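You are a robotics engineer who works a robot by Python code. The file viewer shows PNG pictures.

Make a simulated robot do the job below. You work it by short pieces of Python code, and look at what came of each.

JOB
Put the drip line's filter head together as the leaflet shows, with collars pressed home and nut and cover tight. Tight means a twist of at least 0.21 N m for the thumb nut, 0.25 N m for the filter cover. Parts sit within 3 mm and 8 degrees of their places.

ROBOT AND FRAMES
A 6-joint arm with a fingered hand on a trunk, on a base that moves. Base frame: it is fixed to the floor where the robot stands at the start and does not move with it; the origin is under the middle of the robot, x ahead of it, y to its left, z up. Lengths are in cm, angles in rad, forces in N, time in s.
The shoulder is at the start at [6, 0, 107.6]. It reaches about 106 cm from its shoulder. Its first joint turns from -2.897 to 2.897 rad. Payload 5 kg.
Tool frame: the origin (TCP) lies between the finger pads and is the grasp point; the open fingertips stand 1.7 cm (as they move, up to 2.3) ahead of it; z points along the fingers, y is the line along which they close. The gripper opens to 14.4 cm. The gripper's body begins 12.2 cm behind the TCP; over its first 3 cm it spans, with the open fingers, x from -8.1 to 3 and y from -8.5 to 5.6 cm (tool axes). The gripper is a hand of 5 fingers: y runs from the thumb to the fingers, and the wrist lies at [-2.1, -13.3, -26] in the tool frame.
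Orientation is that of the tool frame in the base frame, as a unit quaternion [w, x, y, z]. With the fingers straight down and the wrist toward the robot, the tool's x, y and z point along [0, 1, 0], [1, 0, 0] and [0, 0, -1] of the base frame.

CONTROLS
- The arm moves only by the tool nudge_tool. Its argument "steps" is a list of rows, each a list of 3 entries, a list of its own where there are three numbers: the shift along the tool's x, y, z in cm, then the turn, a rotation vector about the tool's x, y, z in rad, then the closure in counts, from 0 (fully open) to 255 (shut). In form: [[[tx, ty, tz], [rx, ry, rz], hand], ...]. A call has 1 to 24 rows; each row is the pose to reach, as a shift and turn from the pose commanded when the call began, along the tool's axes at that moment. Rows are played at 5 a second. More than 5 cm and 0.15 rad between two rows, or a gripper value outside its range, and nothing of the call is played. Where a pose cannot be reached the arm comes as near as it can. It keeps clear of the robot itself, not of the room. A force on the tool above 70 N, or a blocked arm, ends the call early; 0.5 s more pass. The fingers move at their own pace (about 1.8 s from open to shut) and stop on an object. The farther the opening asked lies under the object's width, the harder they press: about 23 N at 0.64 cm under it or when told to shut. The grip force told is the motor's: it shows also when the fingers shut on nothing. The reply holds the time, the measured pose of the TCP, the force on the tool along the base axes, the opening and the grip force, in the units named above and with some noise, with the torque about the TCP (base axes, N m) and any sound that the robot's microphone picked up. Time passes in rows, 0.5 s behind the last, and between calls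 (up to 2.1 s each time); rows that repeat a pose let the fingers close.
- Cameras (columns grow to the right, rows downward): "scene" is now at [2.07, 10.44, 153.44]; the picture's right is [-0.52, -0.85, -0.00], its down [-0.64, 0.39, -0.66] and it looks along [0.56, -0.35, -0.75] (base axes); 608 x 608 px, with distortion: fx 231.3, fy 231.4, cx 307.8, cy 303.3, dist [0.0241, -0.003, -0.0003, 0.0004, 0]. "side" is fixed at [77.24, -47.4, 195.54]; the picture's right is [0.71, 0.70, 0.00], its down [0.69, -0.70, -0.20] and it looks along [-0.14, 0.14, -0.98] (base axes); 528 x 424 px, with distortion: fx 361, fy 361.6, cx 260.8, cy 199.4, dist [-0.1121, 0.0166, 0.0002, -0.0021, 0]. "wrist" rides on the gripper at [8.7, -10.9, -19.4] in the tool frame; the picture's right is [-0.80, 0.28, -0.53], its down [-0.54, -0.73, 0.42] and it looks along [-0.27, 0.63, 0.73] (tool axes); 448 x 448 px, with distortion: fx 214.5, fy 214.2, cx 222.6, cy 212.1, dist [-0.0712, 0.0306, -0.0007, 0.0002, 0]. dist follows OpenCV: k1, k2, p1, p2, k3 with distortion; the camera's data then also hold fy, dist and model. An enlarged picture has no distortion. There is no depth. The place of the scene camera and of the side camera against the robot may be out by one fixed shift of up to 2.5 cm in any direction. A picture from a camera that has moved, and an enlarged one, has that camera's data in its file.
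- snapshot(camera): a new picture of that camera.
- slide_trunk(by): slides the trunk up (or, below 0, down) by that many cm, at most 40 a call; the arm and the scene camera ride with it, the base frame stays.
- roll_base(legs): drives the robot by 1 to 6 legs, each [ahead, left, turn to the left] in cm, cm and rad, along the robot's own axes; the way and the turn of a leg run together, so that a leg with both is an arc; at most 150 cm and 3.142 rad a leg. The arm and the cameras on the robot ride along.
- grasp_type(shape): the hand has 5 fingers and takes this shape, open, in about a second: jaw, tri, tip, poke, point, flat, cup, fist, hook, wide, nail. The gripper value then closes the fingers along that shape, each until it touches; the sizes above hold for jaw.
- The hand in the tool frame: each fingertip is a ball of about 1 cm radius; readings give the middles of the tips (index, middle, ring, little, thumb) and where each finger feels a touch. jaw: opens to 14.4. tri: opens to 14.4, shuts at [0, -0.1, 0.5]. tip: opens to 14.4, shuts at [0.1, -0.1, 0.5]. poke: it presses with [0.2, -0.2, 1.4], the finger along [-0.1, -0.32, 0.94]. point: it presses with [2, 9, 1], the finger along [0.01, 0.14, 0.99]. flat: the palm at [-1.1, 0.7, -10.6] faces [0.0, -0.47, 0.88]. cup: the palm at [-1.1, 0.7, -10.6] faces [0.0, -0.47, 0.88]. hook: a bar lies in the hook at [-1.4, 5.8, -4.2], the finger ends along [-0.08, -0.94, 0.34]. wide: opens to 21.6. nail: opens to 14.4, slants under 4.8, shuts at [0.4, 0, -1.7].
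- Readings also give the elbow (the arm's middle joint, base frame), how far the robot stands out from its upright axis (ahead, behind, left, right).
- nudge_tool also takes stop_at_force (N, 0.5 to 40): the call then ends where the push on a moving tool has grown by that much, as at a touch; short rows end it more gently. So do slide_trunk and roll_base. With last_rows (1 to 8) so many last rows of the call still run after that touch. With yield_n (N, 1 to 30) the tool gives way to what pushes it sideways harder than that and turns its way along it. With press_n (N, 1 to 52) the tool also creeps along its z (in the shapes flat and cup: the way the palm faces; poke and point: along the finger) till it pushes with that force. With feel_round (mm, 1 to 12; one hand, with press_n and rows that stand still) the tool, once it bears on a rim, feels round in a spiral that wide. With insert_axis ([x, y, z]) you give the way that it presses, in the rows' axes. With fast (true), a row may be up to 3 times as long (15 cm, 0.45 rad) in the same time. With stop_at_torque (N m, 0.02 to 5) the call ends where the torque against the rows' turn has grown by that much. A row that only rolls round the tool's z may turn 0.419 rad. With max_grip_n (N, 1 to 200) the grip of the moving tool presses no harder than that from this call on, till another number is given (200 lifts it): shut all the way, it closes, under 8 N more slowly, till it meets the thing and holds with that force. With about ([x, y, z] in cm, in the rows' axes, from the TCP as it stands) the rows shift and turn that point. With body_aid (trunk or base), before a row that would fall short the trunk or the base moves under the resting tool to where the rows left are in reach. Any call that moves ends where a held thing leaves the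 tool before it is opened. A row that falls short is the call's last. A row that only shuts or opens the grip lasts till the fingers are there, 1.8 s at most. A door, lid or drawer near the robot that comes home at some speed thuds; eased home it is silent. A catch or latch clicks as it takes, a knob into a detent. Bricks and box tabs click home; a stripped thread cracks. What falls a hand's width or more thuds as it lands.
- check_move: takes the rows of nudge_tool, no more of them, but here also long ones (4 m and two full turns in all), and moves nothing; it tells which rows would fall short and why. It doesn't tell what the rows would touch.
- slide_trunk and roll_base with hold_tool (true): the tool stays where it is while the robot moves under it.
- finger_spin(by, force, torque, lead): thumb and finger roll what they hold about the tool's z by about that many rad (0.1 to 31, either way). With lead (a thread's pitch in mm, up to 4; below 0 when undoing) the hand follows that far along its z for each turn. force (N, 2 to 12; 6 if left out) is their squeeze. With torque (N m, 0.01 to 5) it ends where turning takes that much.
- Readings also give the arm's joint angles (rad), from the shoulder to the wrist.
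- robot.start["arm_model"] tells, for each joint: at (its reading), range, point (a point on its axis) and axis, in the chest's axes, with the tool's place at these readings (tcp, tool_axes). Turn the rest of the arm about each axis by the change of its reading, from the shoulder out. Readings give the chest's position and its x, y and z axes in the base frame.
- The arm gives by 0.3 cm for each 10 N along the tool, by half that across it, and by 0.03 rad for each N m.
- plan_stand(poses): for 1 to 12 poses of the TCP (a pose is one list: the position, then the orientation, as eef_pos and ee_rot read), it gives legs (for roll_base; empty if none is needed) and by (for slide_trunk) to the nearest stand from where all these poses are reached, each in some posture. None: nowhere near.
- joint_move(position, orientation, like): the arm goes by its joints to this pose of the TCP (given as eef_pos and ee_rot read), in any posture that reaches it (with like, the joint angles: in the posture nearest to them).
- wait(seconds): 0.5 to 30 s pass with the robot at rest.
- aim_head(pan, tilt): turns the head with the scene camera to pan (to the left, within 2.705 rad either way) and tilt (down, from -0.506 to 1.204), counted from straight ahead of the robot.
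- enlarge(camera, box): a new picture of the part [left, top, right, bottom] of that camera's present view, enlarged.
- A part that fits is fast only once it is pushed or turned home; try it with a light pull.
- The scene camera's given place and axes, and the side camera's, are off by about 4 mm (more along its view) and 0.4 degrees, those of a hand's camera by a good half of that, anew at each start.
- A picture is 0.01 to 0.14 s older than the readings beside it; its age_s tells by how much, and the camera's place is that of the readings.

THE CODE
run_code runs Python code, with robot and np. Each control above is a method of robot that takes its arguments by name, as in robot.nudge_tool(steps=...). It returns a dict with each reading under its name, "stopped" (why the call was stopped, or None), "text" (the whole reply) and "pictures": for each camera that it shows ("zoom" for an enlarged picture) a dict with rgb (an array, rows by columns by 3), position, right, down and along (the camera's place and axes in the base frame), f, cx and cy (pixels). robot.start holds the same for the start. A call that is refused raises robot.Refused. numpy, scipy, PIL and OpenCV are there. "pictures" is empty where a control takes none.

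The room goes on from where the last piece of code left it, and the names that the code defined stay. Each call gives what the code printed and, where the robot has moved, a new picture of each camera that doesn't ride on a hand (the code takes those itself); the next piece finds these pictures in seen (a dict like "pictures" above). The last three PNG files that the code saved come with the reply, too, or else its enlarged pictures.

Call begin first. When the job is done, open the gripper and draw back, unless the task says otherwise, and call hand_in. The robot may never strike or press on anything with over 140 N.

Request:
begin()

```text
The code runs in /workdir/runs/start0.
time: 0.0
eef_pos: [10.95, -46.37, 110.74]
ee_rot: [-0.001, 0.707, 0.707, 0.0]
ft_force: [0.3, 0.1, -0.4]
ft_torque: [0.02, 0.0, -0.02]
gripper_width: 14.37
grasp_force: 0.2
shape: jaw
fingertips: [[0.91, 8.09, 0.52], [-1.57, 8.12, 0.58], [-3.86, 8.31, -0.07], [-6.18, 8.06, -2.59], [0.0, -8.3, 0.3]]
joint angles: [1.742, 0.126, 0.0, 1.674, 0.075, 1.798, -2.405]
elbow: [4.48, -7.89, 142.66]
trunk travel left (down, up): [-48.5, 10.5]
robot x, y, heading: [0.16, 0.04, -0.003]
stands out: [31.9, 31.9, 31.9, 55.3]
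chest position: [-0.02, -0.16, 107.56]
chest axes: [[1.0, 0.0, 0.0005], [0.0, 1.0, 0.0008], [-0.0005, -0.0008, 1.0]]
head pan, tilt: [-0.552, 0.85]
at 0 s; pictures: scene, side
```

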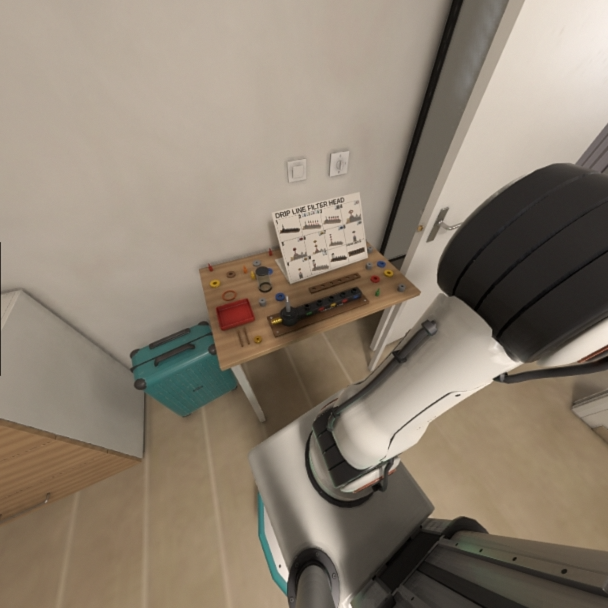

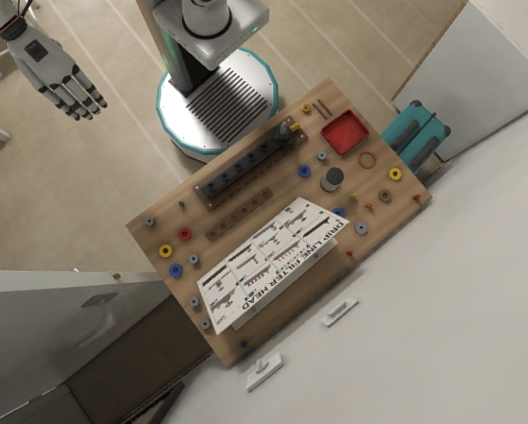

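```python
r=robot.enlarge(camera="scene",box=[268,185,378,295])
from PIL import Image
print(r.keys(), r['pictures'].keys(), r['pictures']['zoom']['rgb'].shape)
print(robot.start['arm_model'])
r=robot.enlarge(camera="side",box=[190,185,360,345])
r=robot.enlarge(camera="scene",box=[195,225,425,375])
```

```text
dict_keys(['stopped', 'text', '5.54 times; it has an f, cx and cy of its own', 'pictures']) dict_keys(['zoom']) (608, 608, 3)
{'at': [1.74201, 0.12514, 0.0, 1.67412, 0.07575, 1.79821, -2.40524], 'range': [[-2.86234, 2.86234], [-1.46608, 2.05949], [0.0, 0.0], [0.03491, 2.56563], [-2.86234, 2.86234], [-2.86234, 2.86234], [-3.00197, 3.00197]], 'point': [[6.04, 0.08, -17.14], [6.05, 0.09, 0.02], [5.83, -1.21, 10.55], [4.65, -8.06, 34.64], [2.32, -21.53, 35.49], [-2.31, -48.31, 29.19], [1.9, -48.32, 23.6]], 'axis': [[-0.0005, -0.0008, -1.0], [0.9854, -0.1703, -0.0003], [0.0, 0.0, 0.0], [0.9854, -0.1703, -0.0003], [-0.166, -0.96, -0.2256], [0.7653, -0.6418, -0.0493], [0.6015, -0.0007, -0.7989]], 'slides': [False, False, False, False, False, False, False], 'tcp': [11.01, -46.2, 3.17], 'tool_axes': [[0.0002, 1.0, -0.0008], [1.0, -0.0002, -0.0004], [-0.0004, -0.0008, -1.0]]}
at 0 s; pictures: 002_zoom.png, 003_zoom.png, 004_zoom.png
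```

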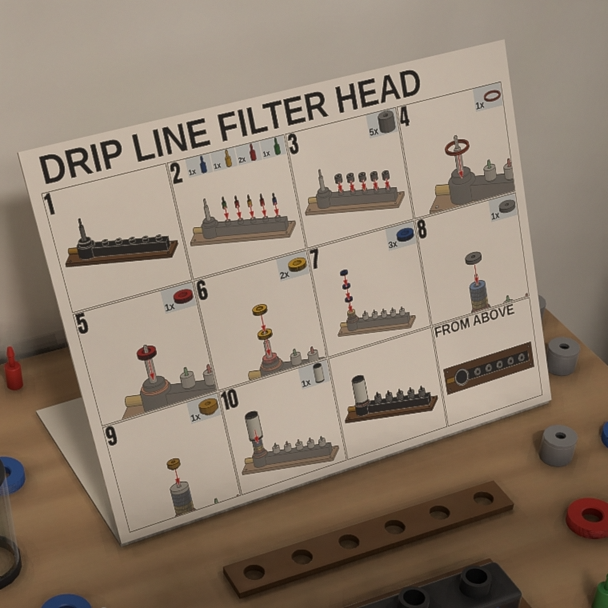

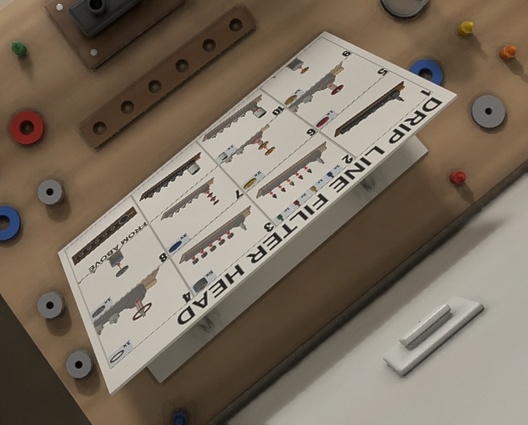

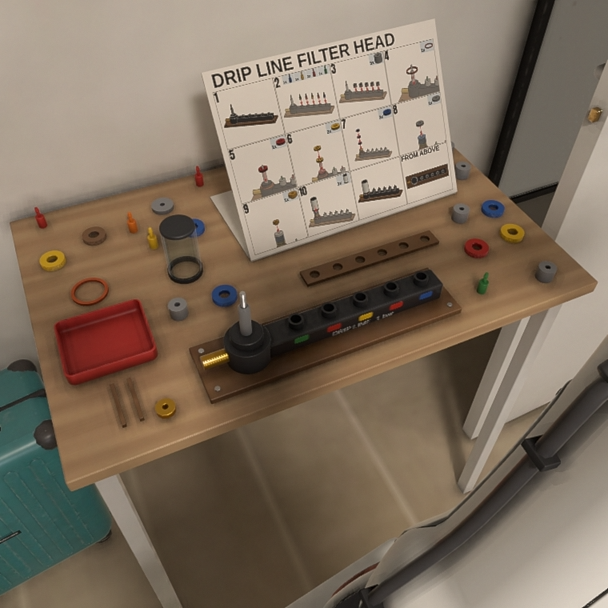

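```python
import cv2
def Z(cam,box,name=None,up=1):
    r=robot.enlarge(camera=cam,box=[int(b) for b in box])
    p=r['pictures']['zoom']
    if name:
        im=Image.fromarray(p['rgb'])
        if up!=1: im=im.resize((int(im.width*up),int(im.height*up)),Image.LANCZOS)
        im.save(name)
    return p
p=Z("scene",[272,200,327,255],'a.png',1.5)
p=Z("scene",[315,190,370,245],'b.png',1.5)
p=Z("scene",[280,230,335,285],'c.png',1.5)
print({k:v for k,v in p.items() if k!='rgb'})
```

```text
{'position': array([  2.07,  10.44, 153.44]), 'right': array([-0.5242, -0.8516, -0.001 ]), 'down': array([-0.6391,  0.3941, -0.6605]), 'along': array([ 0.5629, -0.3456, -0.7508]), 'f': 2557.7, 'cx': 307.3, 'cy': 808.9, 'age_s': 0.036}
at 0 s; pictures: a.png, b.png, c.png
```

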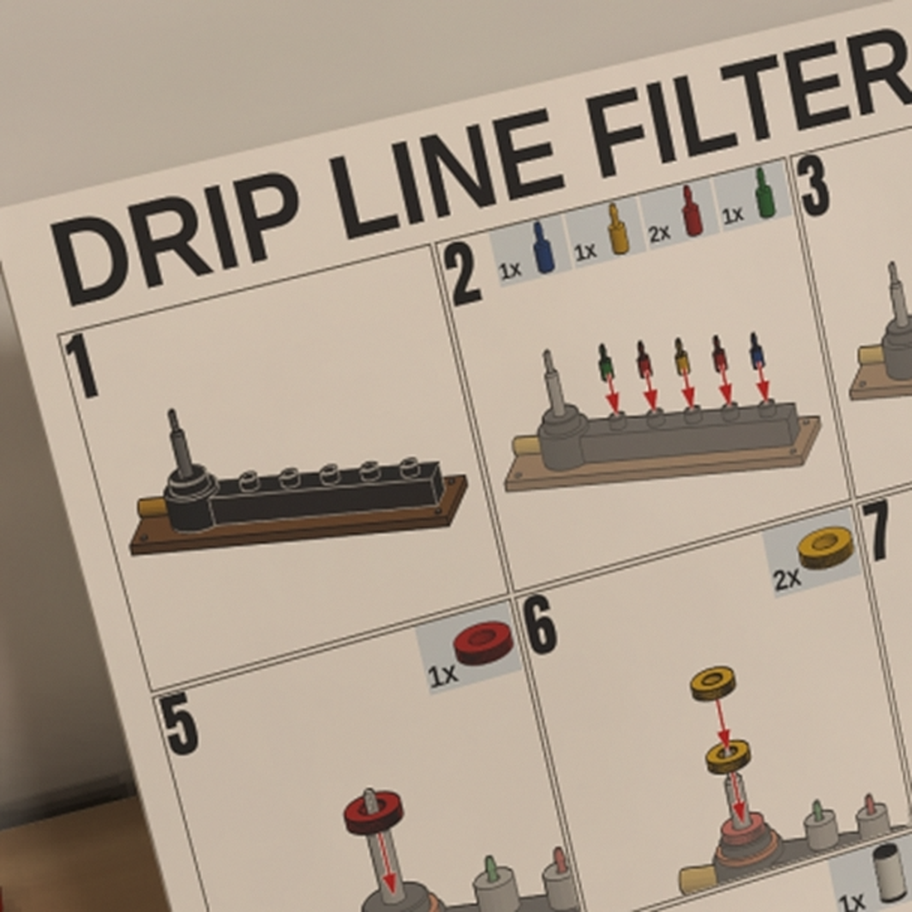

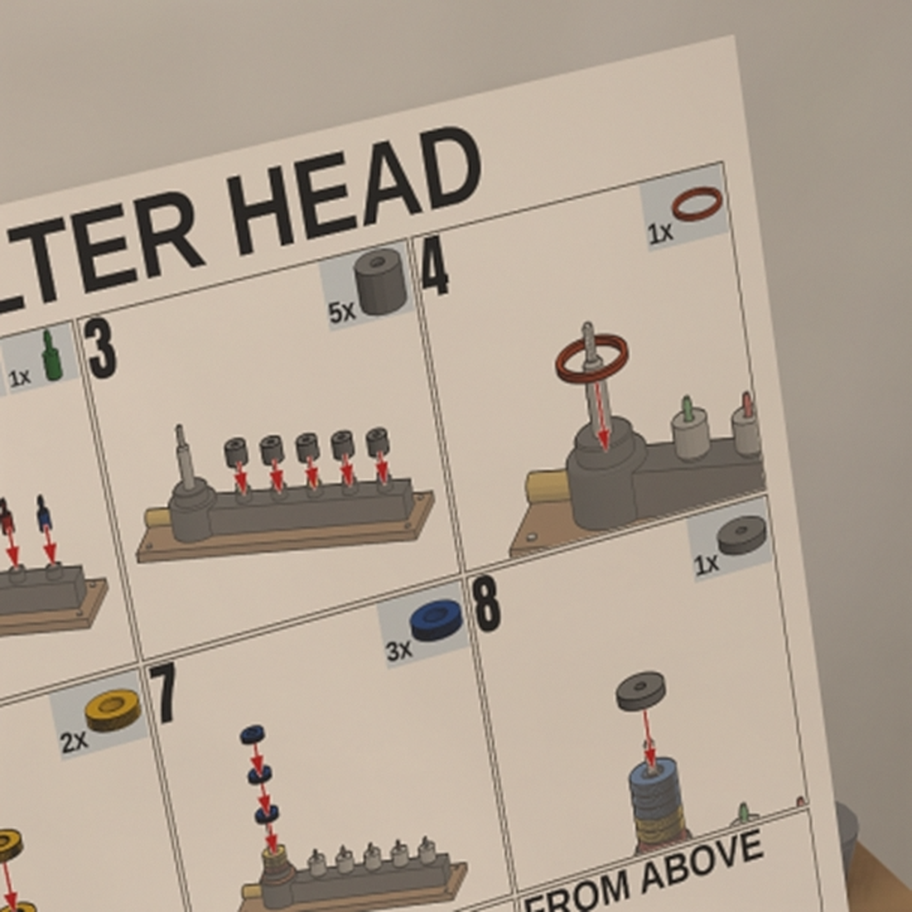

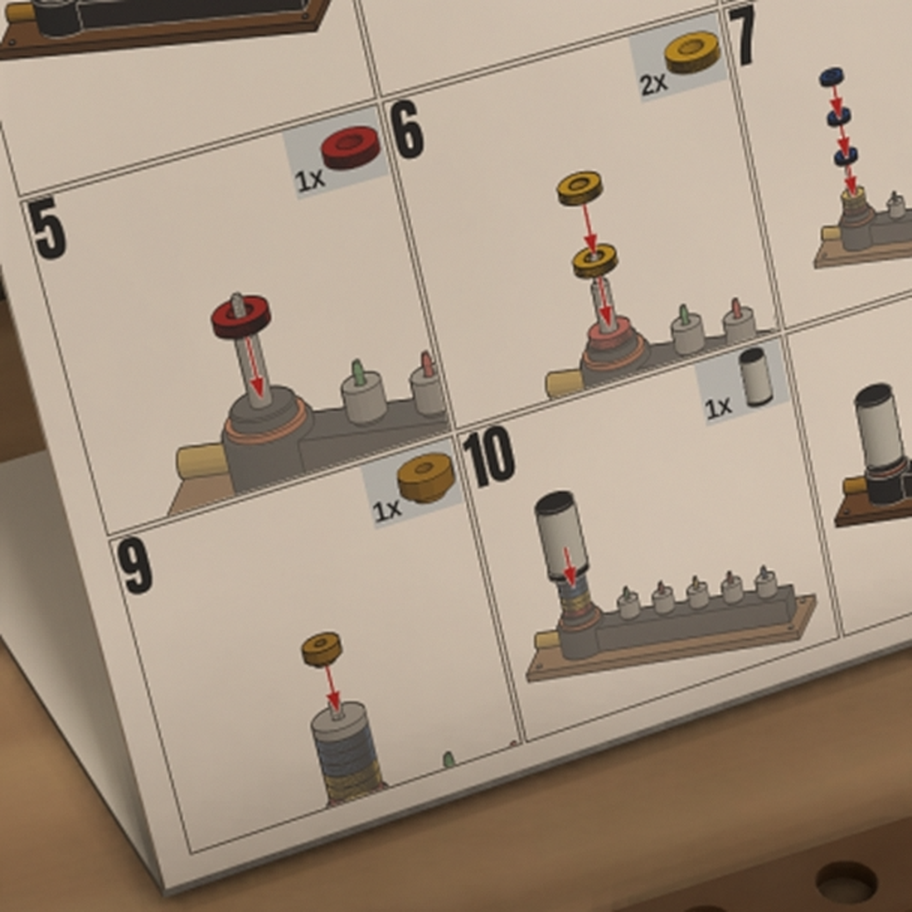

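```python
p=Z("scene",[320,225,375,280],'a.png',1.5)
p=Z("side",[265,75,440,235],'b.png',2)
p=Z("side",[120,140,300,375],'c.png',2)
```

```text
at 0 s; pictures: a.png, b.png, c.png
```

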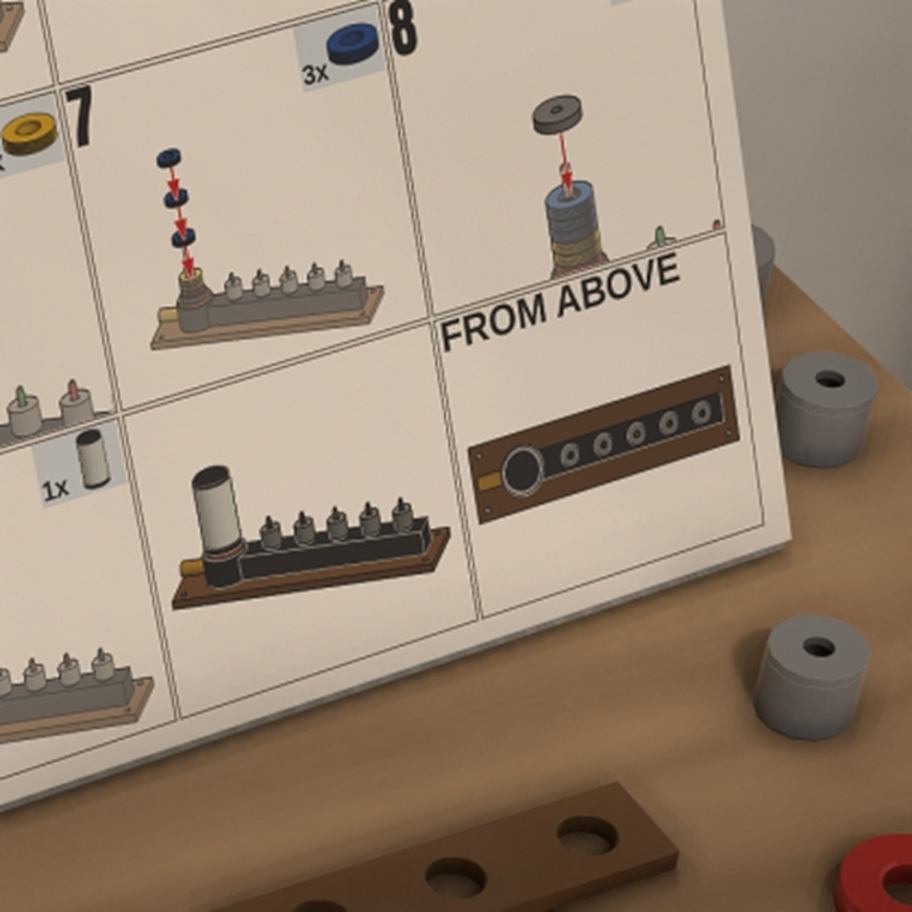

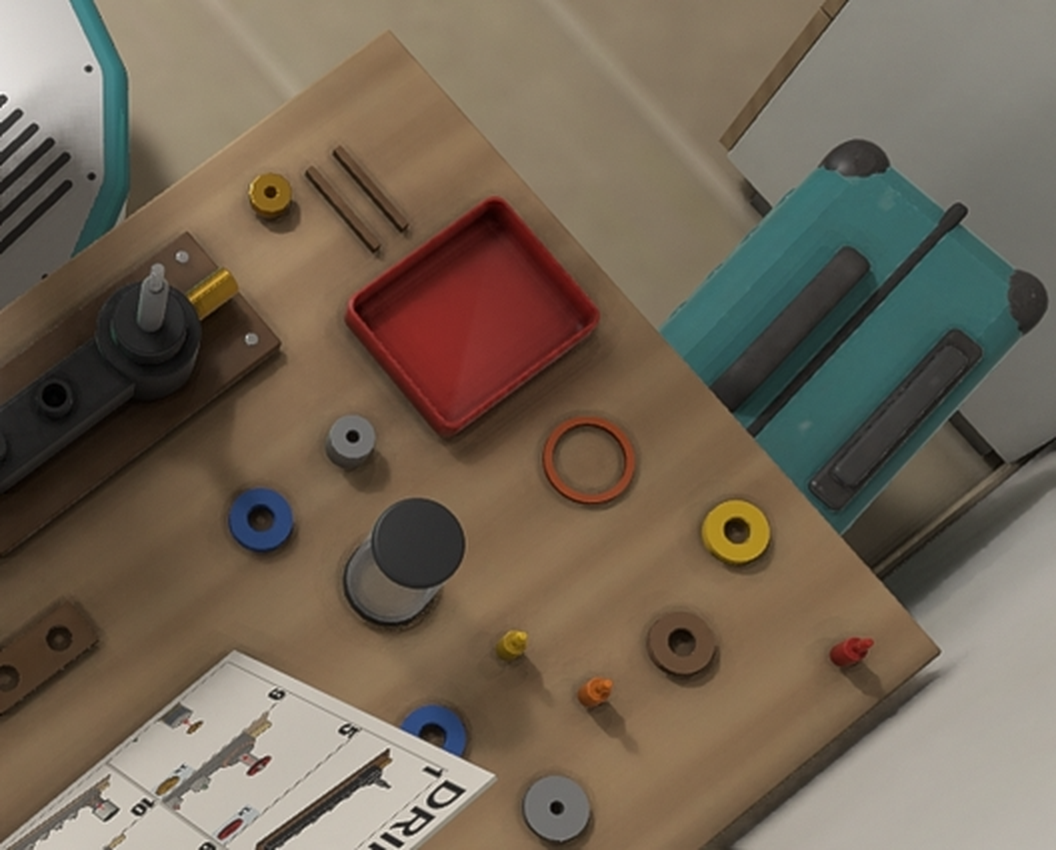

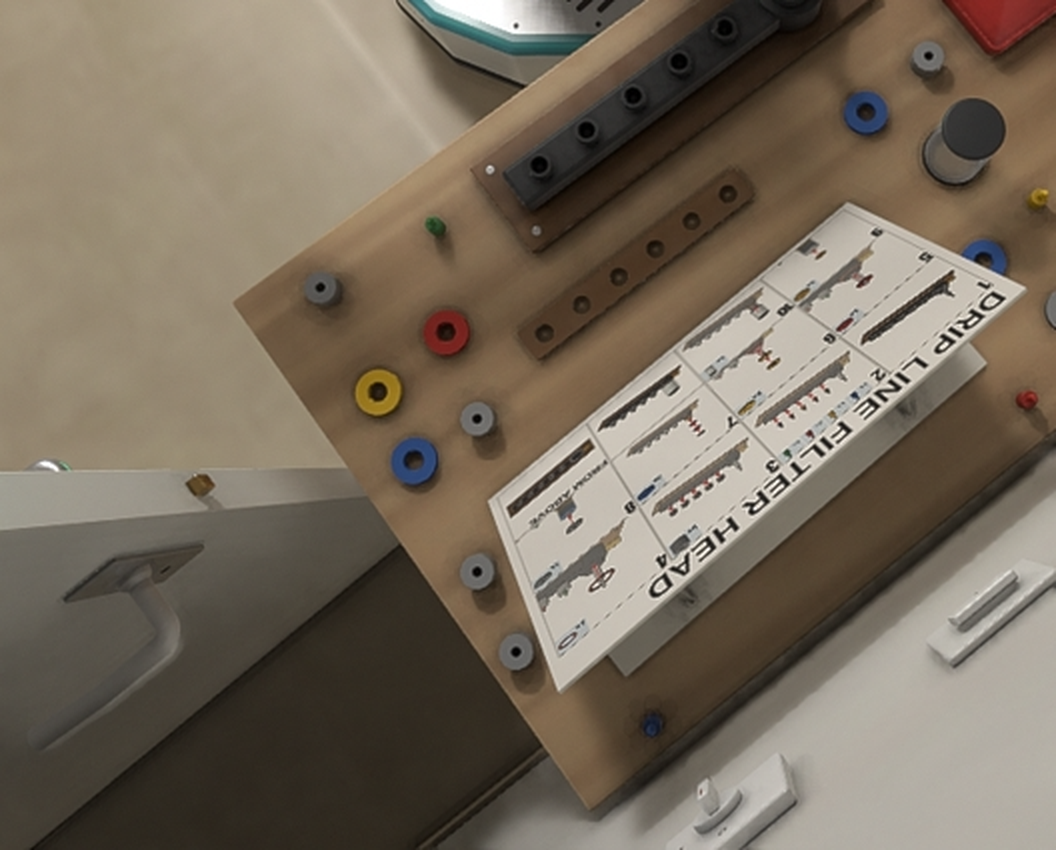

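```python
from scipy.spatial.transform import Rotation as Rot
np.set_printoptions(precision=3,suppress=True,linewidth=160)
def camR(p): 
    R=np.array([p['right'],p['down'],p['along']],float).T
    U,_,Vt=np.linalg.svd(R); return U@Vt
def KD(p):
    K=np.array([[p['f'],0,p['cx']],[0,p.get('fy',p['f']),p['cy']],[0,0,1.]])
    D=np.array(p.get('dist',[0,0,0,0,0]),float)
    return K,D
def ray(p,uv):
    K,D=KD(p)
    n=cv2.undistortPointsIter(np.array([[uv]],float),K,D,None,None,(cv2.TERM_CRITERIA_COUNT|cv2.TERM_CRITERIA_EPS,50,1e-9))[0,0]
    d=camR(p)@np.array([n[0],n[1],1.]); return np.array(p['position'],float),d/np.linalg.norm(d)
def onz(p,uv,z):
    o,d=ray(p,uv); return o+d*(z-o[2])/d[2]
def proj(p,X):
    K,D=KD(p); X=np.atleast_2d(np.array(X,float))
    Xc=(X-np.array(p['position']))@camR(p)
    uv,_=cv2.projectPoints(Xc,np.zeros(3),np.zeros(3),K,D)
    return uv[:,0,:].squeeze()
def tri(obs):
    A=np.zeros((3,3));b=np.zeros(3);rs=[]
    for p,uv in obs:
        o,d=ray(p,uv);M=np.eye(3)-np.outer(d,d);A+=M;b+=M@o;rs.append((o,M))
    X=np.linalg.solve(A,b)
    return X,[round(float(np.linalg.norm(M@(X-o))),3) for o,M in rs]
sc=Z("scene",[195,225,425,375]); s1=Z("side",[265,75,440,235]); s2=Z("side",[120,140,300,375])
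print(robot.start.keys())
for k,v in robot.start['pictures'].items(): print(k,{a:b for a,b in v.items() if a!='rgb'})
h=lambda u,v:((u+.5)/2-.5,(v+.5)/2-.5)
pairs={'corner FL':((68,484),s1,h(390,32)),'corner BL':((11,224),s1,h(940,653)),'corner FR':((596,283),s2,h(234,302)),
'nut':((165,405),s1,h(270,192)),'spindle':((242,294),s1,h(157,270)),'collar1':((178,303),s1,h(352,436)),'blue1':((225,294),s1,h(261,518)),
'cover':((177,226),s1,h(419,543)),'oring':((90,291),s1,h(589,460)),'yellow1':((52,258),s1,h(736,530)),'plate':((163,204),s1,h(557,807)),
'sock5':((421,274),s2,h(540,166)),'sock1':((296,318),s2,h(725,28)),'red':((477,246),s2,h(446,331)),'collar2':((547,267),s2,h(321,288)),
'leafTL':((203,72),s2,h(1026,288)),'leafTR':((435,19),s2,h(560,692)),'leafBL':((253,259),s2,h(848,203)),'leafBR':((456,191),s2,h(489,499))}
for k,(a,p,b) in pairs.items():
    print(k,*tri([(sc,a),(p,b)]))
```

```text
dict_keys(['stopped', 'text', 'time', 'eef_pos', 'ee_rot', 'ft_force', 'ft_torque', 'gripper_width', 'grasp_force', 'shape', 'fingertips', 'joint angles', 'elbow', 'trunk travel left (down, up)', 'robot x, y, heading', 'stands out', 'chest position', 'chest axes', 'head pan, tilt', 'pictures', 'arm_model'])
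scene {'position': array([  2.07,  10.44, 153.44]), 'right': array([-0.524, -0.852, -0.001]), 'down': array([-0.639,  0.394, -0.66 ]), 'along': array([ 0.563, -0.346, -0.751]), 'f': 231.3, 'cx': 307.8, 'cy': 303.3, 'fy': 231.4, 'dist': array([ 0.024, -0.003, -0.   ,  0.   ,  0.   ]), 'model': 'radial', 'age_s': 0.036}
wrist {'position': array([  0.07, -37.67, 130.04]), 'right': array([ 0.284, -0.797,  0.533]), 'down': array([-0.726, -0.542, -0.423]), 'along': array([ 0.626, -0.267, -0.732]), 'f': 214.5, 'cx': 222.6, 'cy': 212.1, 'fy': 214.2, 'dist': array([-0.071,  0.031, -0.001,  0.   ,  0.   ]), 'model': 'radial', 'age_s': 0.044}
side {'position': array([ 77.24, -47.4 , 195.54]), 'right': array([0.711, 0.703, 0.   ]), 'down': array([ 0.689, -0.697, -0.197]), 'along': array([-0.139,  0.14 , -0.98 ]), 'f': 361.0, 'cx': 260.8, 'cy': 199.4, 'fy': 361.6, 'dist': array([-0.112,  0.017,  0.   , -0.002,  0.   ]), 'model': 'radial', 'age_s': 0.053}
corner FL [47.178 16.98  80.962] [0.09, 0.09]
corner BL [101.328   9.851  81.06 ] [0.133, 0.133]
corner FR [ 36.055 -67.66   81.264] [0.175, 0.175]
nut [50.009  1.938 83.121] [0.115, 0.115]
spindle [ 51.754 -11.713  95.727] [0.11, 0.11]
collar1 [65.302 -6.96  84.053] [0.076, 0.076]
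blue1 [ 64.702 -14.475  82.394] [0.047, 0.047]
cover [ 73.336 -11.632  91.38 ] [0.114, 0.114]
oring [77.022  3.392 81.892] [0.101, 0.101]
yellow1 [86.766  6.245 82.642] [0.211, 0.211]
plate [ 90.375 -15.085  82.589] [0.106, 0.106]
sock5 [ 48.281 -39.75   87.578] [0.061, 0.061]
sock1 [ 50.84  -19.171  87.397] [0.045, 0.045]
red [ 51.969 -55.829  82.674] [0.081, 0.081]
collar2 [ 41.488 -60.963  83.814] [0.101, 0.101]
leafTL [ 84.254 -23.4   108.172] [0.036, 0.036]
leafTR [ 80.355 -64.9   108.045] [0.005, 0.005]
leafBL [ 69.425 -22.022  82.41 ] [0.041, 0.041]
leafBR [ 65.44  -63.154  82.453] [0.176, 0.176]
at 0 s; pictures: 011_zoom.png, 012_zoom.png, 013_zoom.png
```

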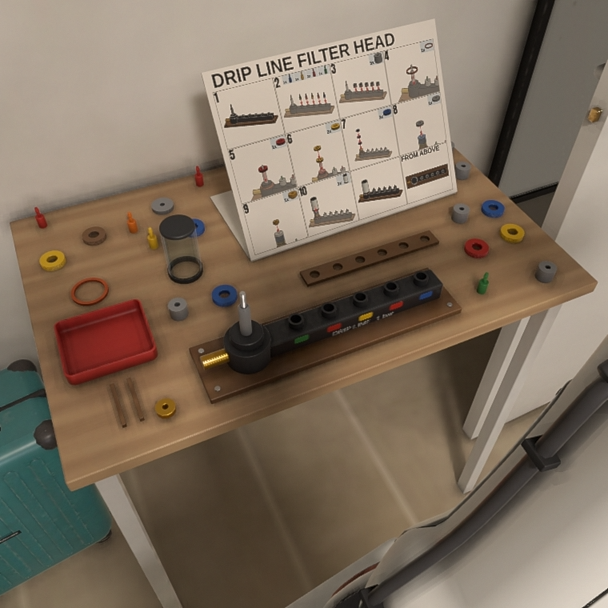

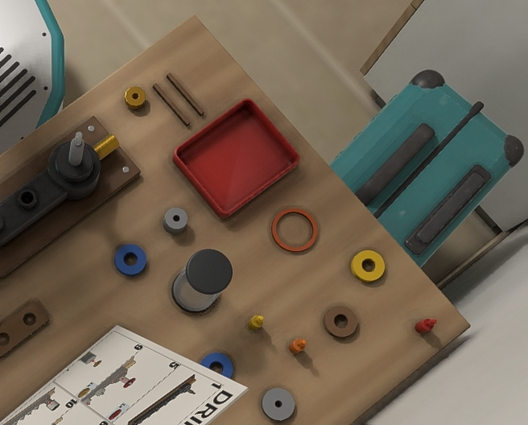

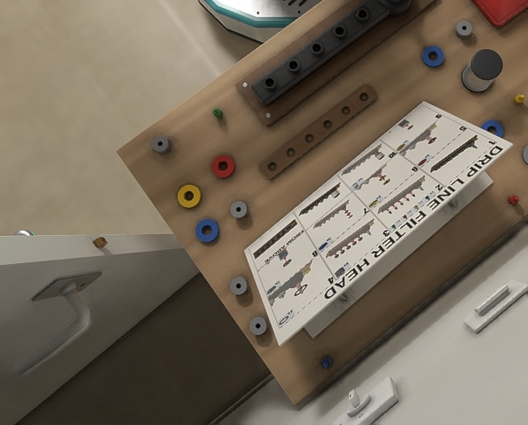

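```python
for k,p,uv,z in [('green',s2,h(435,228),83),('yeldrip',s1,h(511,646),83),('orange',s1,h(594,694),83),('redA',s1,h(846,653),83),('redB',s2,h(1026,399),83),('bluedrip',s2,h(652,724),83),
 ('blue2',s1,h(435,735),82.4),('blue3',s2,h(414,461),82.4),('yel2',s2,h(378,392),82.4),('c3',s2,h(477,418),84),('c4',s2,h(477,571),84),('c5',s2,h(515,651),84),('brown',s1,h(682,643),82.4),
 ('BRcorner',s2,h(592,810),81),('foot1',s2,h(628,676),81.2),('foot2',s2,h(987,366),81.2)]:
    print(k,onz(p,uv,z))
def topview(p,z,x0,x1,y0,y1,s=10):
    xs=np.arange(x1,x0,-1/s);ys=np.arange(y1,y0,-1/s)
    X,Y=np.meshgrid(xs,ys,indexing='ij')
    uv=proj(p,np.c_[X.ravel(),Y.ravel(),np.full(X.size,z)]).reshape(X.shape+(2,)).astype(np.float32)
    return cv2.remap(p['rgb'],uv[...,0],uv[...,1],cv2.INTER_CUBIC)
sa=Z("side",[110,60,450,380])
im=topview(sa,82,25,110,-85,25,9)
for x in range(30,111,10):
    cv2.line(im,(0,(110-x)*9),(im.shape[1],(110-x)*9),(255,255,255),1); cv2.putText(im,str(x),(0,(110-x)*9-2),0,.5,(0,255,0),1)
for y in range(-80,21,10):
    cv2.line(im,((25-y)*9,0),((25-y)*9,im.shape[0]),(255,255,255),1); cv2.putText(im,str(y),((25-y)*9+2,15),0,.5,(0,255,0),1)
Image.fromarray(im).save('a.png')
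w=robot.snapshot(camera='wrist')['pictures']['wrist']; Image.fromarray(w['rgb']).resize((896,896),Image.LANCZOS).save('b.png')
```

```text
green [ 44.409 -50.184  83.   ]
yeldrip [81.531 -9.745 83.   ]
orange [87.23  -8.395 83.   ]
redA [96.691  4.621 83.   ]
redB [ 92.862 -23.901  83.   ]
bluedrip [ 88.588 -66.24   83.   ]
blue2 [ 81.967 -17.089  82.4  ]
blue3 [ 58.244 -65.7    82.4  ]
yel2 [ 51.529 -63.868  82.4  ]
c3 [ 59.712 -59.07   84.   ]
c4 [ 69.121 -67.905  84.   ]
c5 [ 76.149 -70.109  84.   ]
brown [89.061 -1.849 82.4  ]
BRcorner [ 90.051 -74.976  81.   ]
foot1 [ 84.531 -65.249  81.2  ]
foot2 [ 88.636 -23.801  81.2  ]
at 0 s; pictures: a.png, b.png
```

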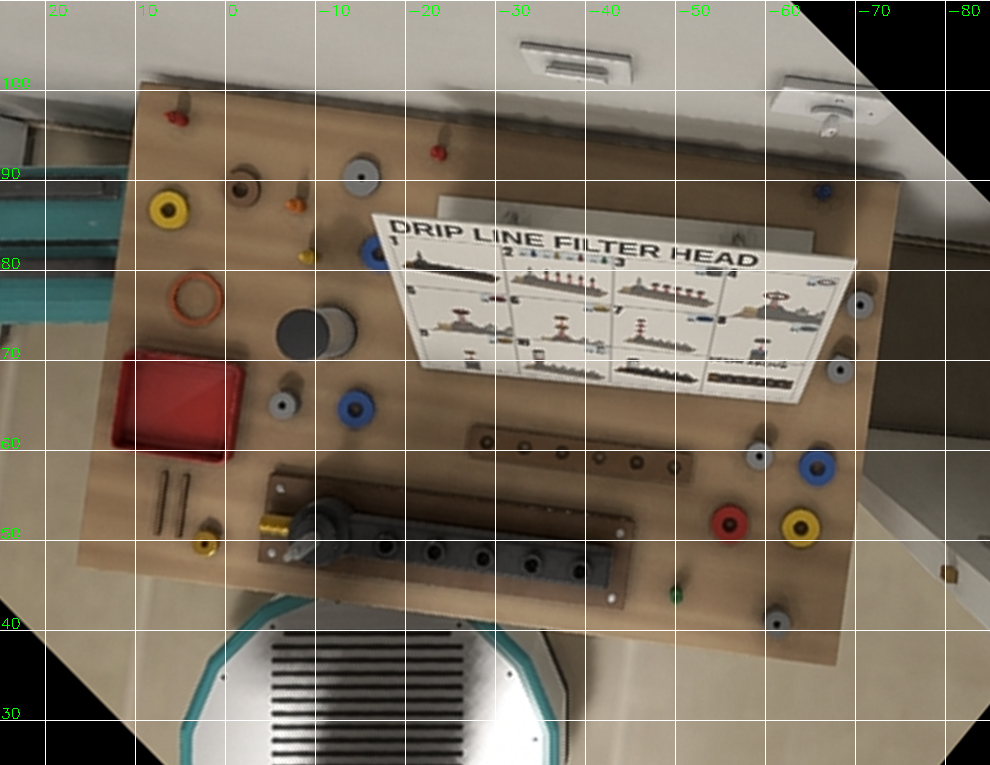

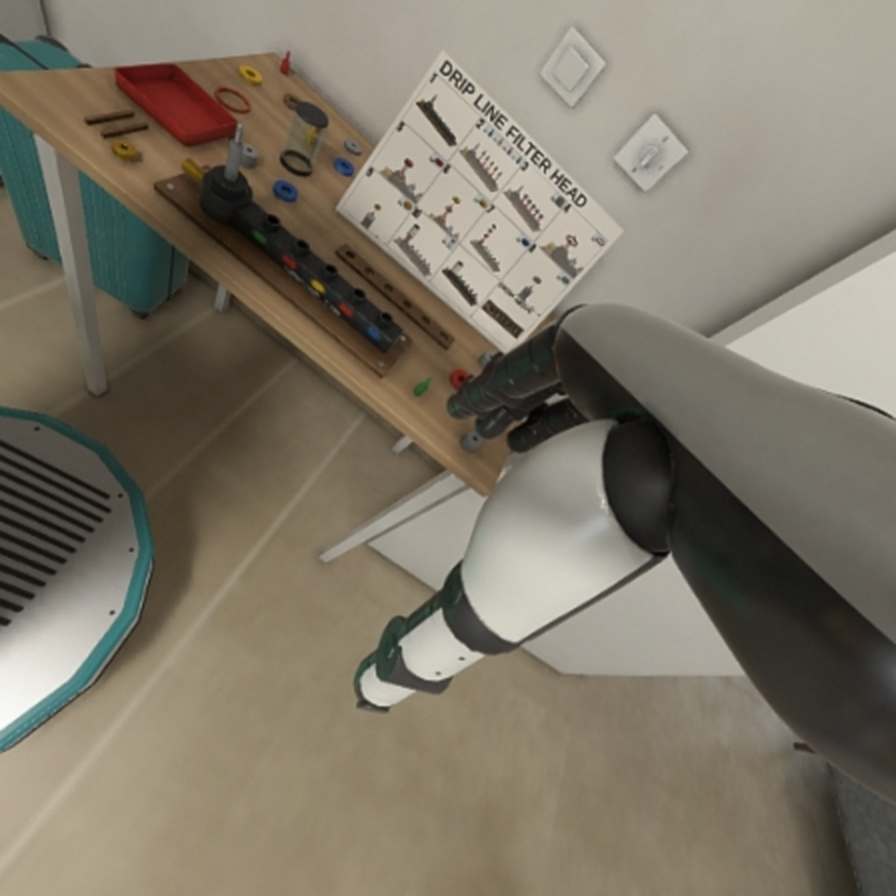

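```python
import time
a=Z("scene",[270,120,470,320],'a.png',1.5)
b=Z("side",[0,230,380,424],'b.png',2)
c=Z("scene",[340,180,500,400],'c.png',1.5)
```

```text
at 0 s; pictures: a.png, b.png, c.png
```

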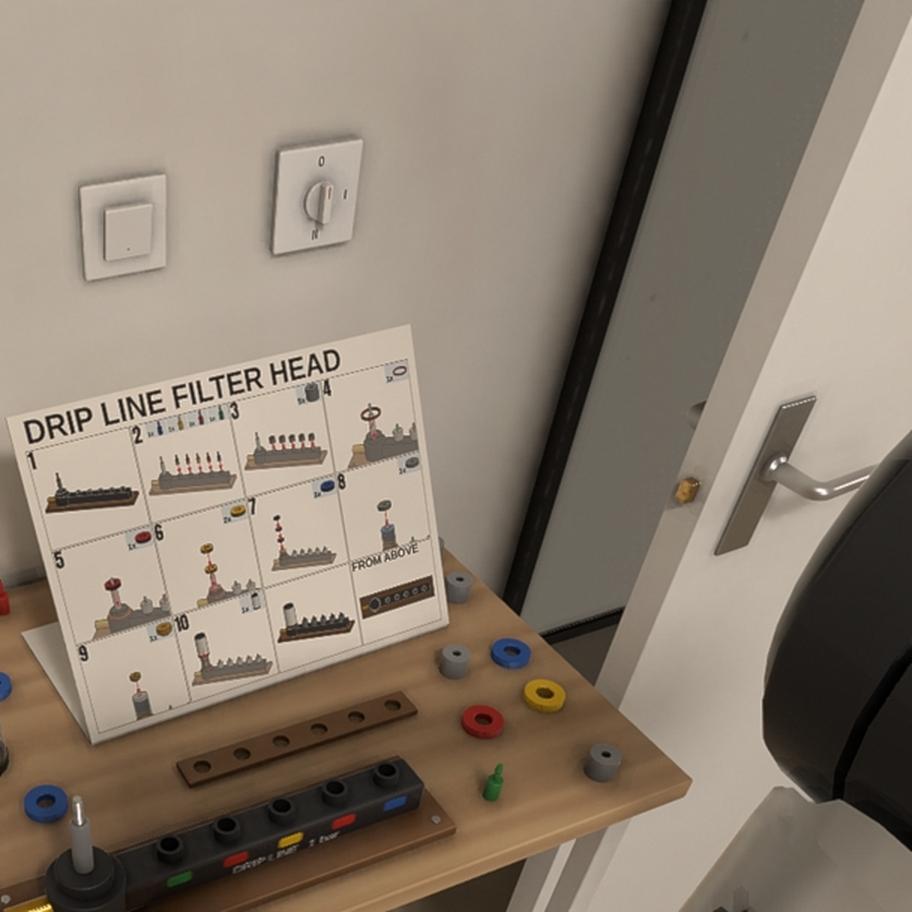

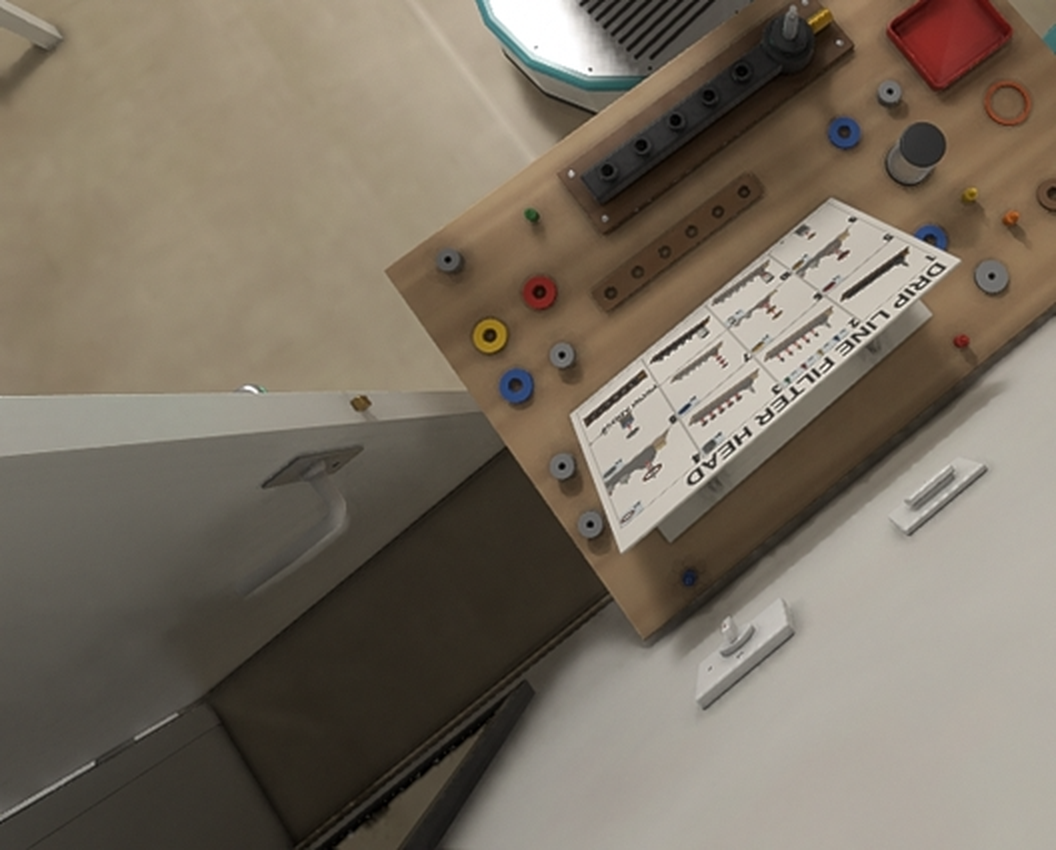

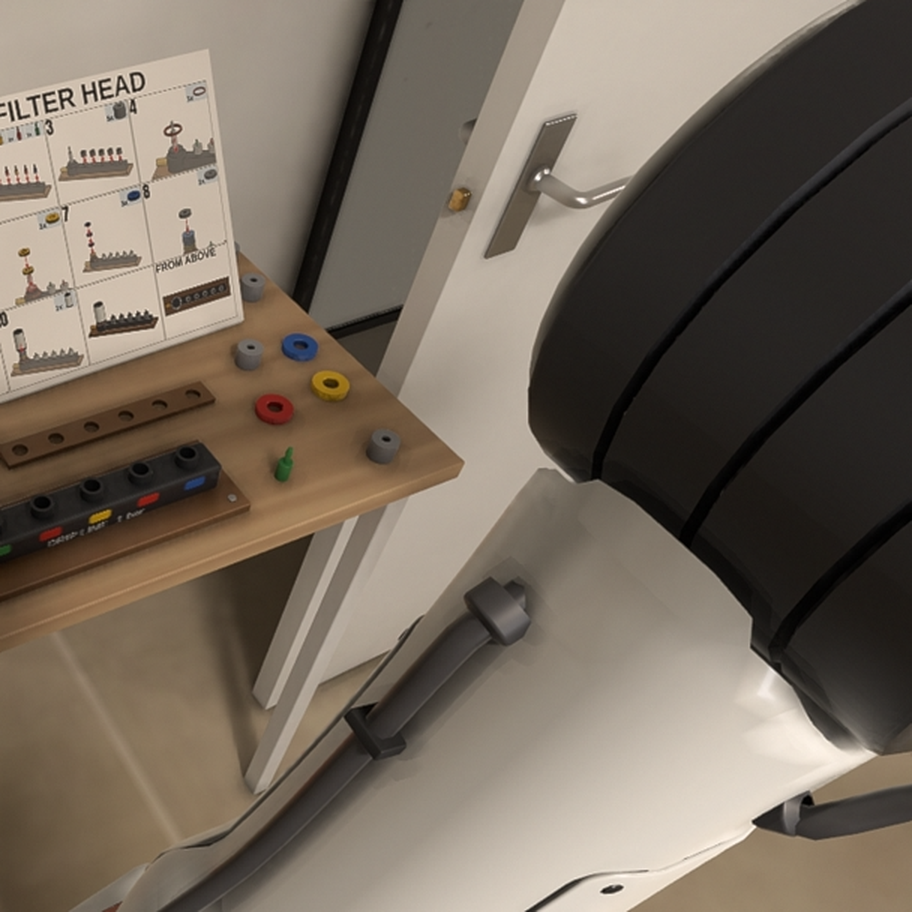

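```python
h15=lambda u,v:((u+.5)/1.5-.5,(v+.5)/1.5-.5)
for k,(u,v) in {'sw1 TL':((80,183),(985,467)),'sw1 TR':((165,173),(905,530)),'sw2 TL':((277,147),(793,628)),'sw2 TR':((363,137),(700,703)),'sw2 BR':((352,241),(697,676)),'latch':((686,491),(361,403)),'knob':((328,187),(727,621))}.items():
    print(k,*tri([(a,h15(*u)),(b,h(*v))]))
print('door floor',onz(b,h(505,450),0),onz(b,h(205,697),0),onz(b,h(610,600),0),onz(b,h(300,845),0))
print(onz(c,h15(318,685),0),onz(c,h15(390,655),0))
print('table legs',onz(c,h15(255,793),0),onz(c,h15(262,708),0))
o=[]
for pan,tilt in [(-1.5,0.7),(0.8,0.7),(2.4,0.7)]:
    robot.aim_head(pan=pan,tilt=tilt); o.append(robot.snapshot(camera='scene')['pictures']['scene'])
Image.fromarray(np.hstack([x['rgb'] for x in o])).save('a.png')
robot.aim_head(pan=-0.552,tilt=0.85)['head pan, tilt']
```

```text
sw1 TL [ 95.623 -37.626 120.858] [0.2, 0.2]
sw1 TR [ 94.355 -45.563 120.721] [0.159, 0.159]
sw2 TL [ 92.92  -56.754 121.456] [0.113, 0.113]
sw2 TR [ 91.543 -65.533 121.304] [0.054, 0.054]
sw2 BR [ 91.859 -66.292 111.948] [0.225, 0.225]
latch [ 51.728 -74.588 101.579] [0.123, 0.123]
knob [ 89.497 -60.429 118.456] [0.097, 0.097]
door floor [ 52.316 -89.459   0.   ] [  45.082 -162.678    0.   ] [ 88.745 -94.338  -0.   ] [  78.367 -166.332    0.   ]
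[ 49.944 -88.198   0.   ] [  47.624 -104.247    0.   ]
table legs [ 40.143 -64.292   0.   ] [ 51.725 -76.274   0.   ]
at 9 s; pictures: scene, side, a.png
```

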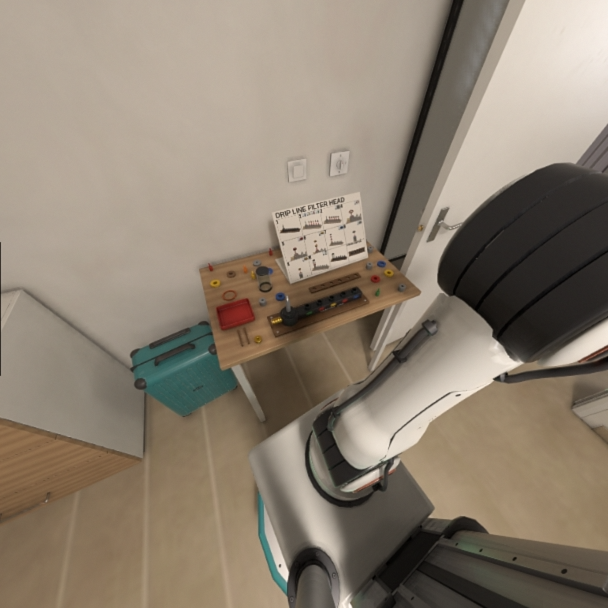

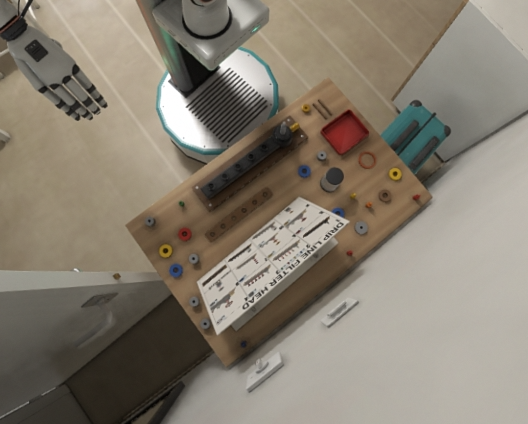

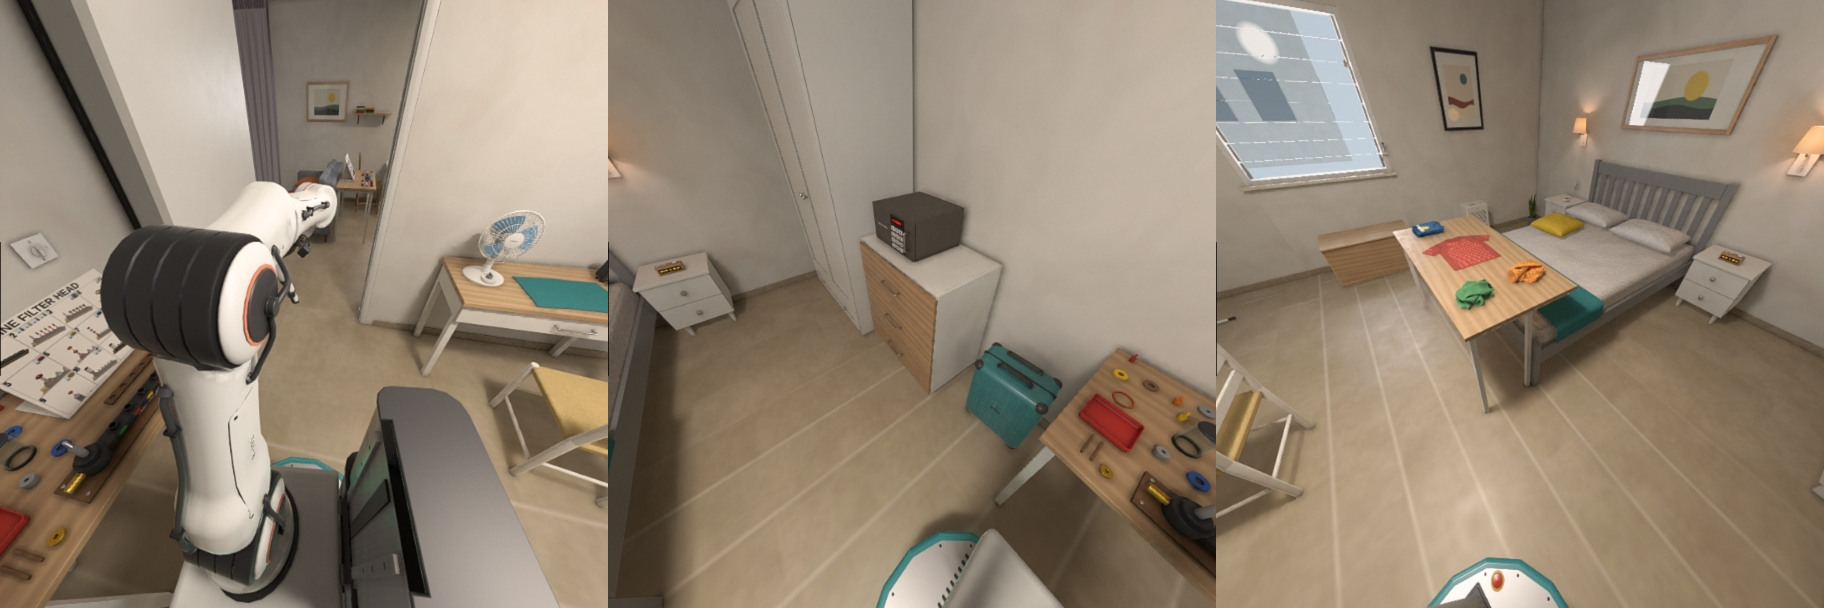

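```python
def q2R(q): return Rot.from_quat([q[1],q[2],q[3],q[0]]).as_matrix()
def R2q(R):
    q=Rot.from_matrix(R).as_quat(); return [float(q[3]),float(q[0]),float(q[1]),float(q[2])]
for i in range(6):
    r=robot.wait(seconds=0.5)
    print(r['eef_pos'],r['ee_rot'],r['robot x, y, heading'],r['chest position'],r['joint angles'],r['ft_force'])
print(r['text'])
w=robot.snapshot(camera='wrist'); print(w.keys(), w['text'])
for i in range(3):
    w=robot.snapshot(camera='wrist')['pictures']['wrist']; print(repr(w['position']),[list(w[k]) for k in('right','down','along')])
```

```text
[10.96, -46.36, 110.72] [0.0, 0.707, 0.707, 0.001] [0.16, 0.04, -0.003] [-0.02, -0.16, 107.55] [1.742, 0.126, 0.0, 1.674, 0.075, 1.799, -2.405] [-0.4, 0.7, 0.0]
[10.96, -46.36, 110.72] [0.0, 0.707, 0.707, 0.001] [0.16, 0.04, -0.003] [-0.02, -0.16, 107.55] [1.742, 0.126, 0.0, 1.674, 0.075, 1.799, -2.405] [0.0, 0.5, 1.2]
[10.96, -46.36, 110.72] [0.0, 0.707, 0.707, 0.001] [0.16, 0.04, -0.003] [-0.02, -0.16, 107.55] [1.742, 0.126, 0.0, 1.674, 0.075, 1.799, -2.405] [0.3, -0.5, 0.3]
[10.96, -46.36, 110.72] [0.0, 0.707, 0.707, 0.001] [0.16, 0.04, -0.003] [-0.02, -0.16, 107.55] [1.742, 0.126, 0.0, 1.674, 0.075, 1.799, -2.405] [0.1, -0.4, -0.2]
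[10.96, -46.36, 110.72] [0.0, 0.707, 0.707, 0.001] [0.16, 0.04, -0.003] [-0.02, -0.16, 107.55] [1.742, 0.126, 0.0, 1.674, 0.075, 1.799, -2.405] [0.0, -0.6, -0.5]
[10.96, -46.36, 110.72] [0.0, 0.707, 0.707, 0.001] [0.16, 0.04, -0.003] [-0.02, -0.16, 107.55] [1.742, 0.126, 0.0, 1.674, 0.075, 1.799, -2.405] [0.0, 0.7, 0.0]
time: 12.3
eef_pos: [10.96, -46.36, 110.72]
ee_rot: [0.0, 0.707, 0.707, 0.001]
ft_force: [0.0, 0.7, 0.0]
mean force: [-0.11, 0.04, 0.44]
ft_torque: [-0.01, 0.01, 0.03]
gripper_width: 14.37
grasp_force: 0.0
shape: jaw
fingertips: [[0.91, 8.09, 0.52], [-1.57, 8.12, 0.58], [-3.86, 8.31, -0.07], [-6.18, 8.06, -2.59], [0.0, -8.3, 0.3]]
joint angles: [1.742, 0.126, 0.0, 1.674, 0.075, 1.799, -2.405]
elbow: [4.48, -7.89, 142.66]
trunk travel left (down, up): [-48.5, 10.5]
robot x, y, heading: [0.16, 0.04, -0.003]
stands out: [31.9, 31.9, 31.9, 55.3]
chest position: [-0.02, -0.16, 107.55]
chest axes: [[1.0, 0.0, 0.0005], [0.0, 1.0, 0.0009], [-0.0005, -0.0009, 1.0]]
head pan, tilt: [-0.552, 0.85]
dict_keys(['stopped', 'text', 'taken', 'pictures']) taken
array([  0.06, -37.67, 130.02]) [[np.float64(0.2838), np.float64(-0.7972), np.float64(0.5329)], [np.float64(-0.7257), np.float64(-0.5418), np.float64(-0.4241)], [np.float64(0.6267), np.float64(-0.2663), np.float64(-0.7323)]]
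array([  0.06, -37.67, 130.02]) [[np.float64(0.2838), np.float64(-0.7972), np.float64(0.5329)], [np.float64(-0.7257), np.float64(-0.5418), np.float64(-0.4241)], [np.float64(0.6267), np.float64(-0.2663), np.float64(-0.7323)]]
array([  0.06, -37.67, 130.02]) [[np.float64(0.2838), np.float64(-0.7972), np.float64(0.5329)], [np.float64(-0.7257), np.float64(-0.5418), np.float64(-0.4241)], [np.float64(0.6267), np.float64(-0.2663), np.float64(-0.7323)]]
at 12 s; pictures: scene, side
```

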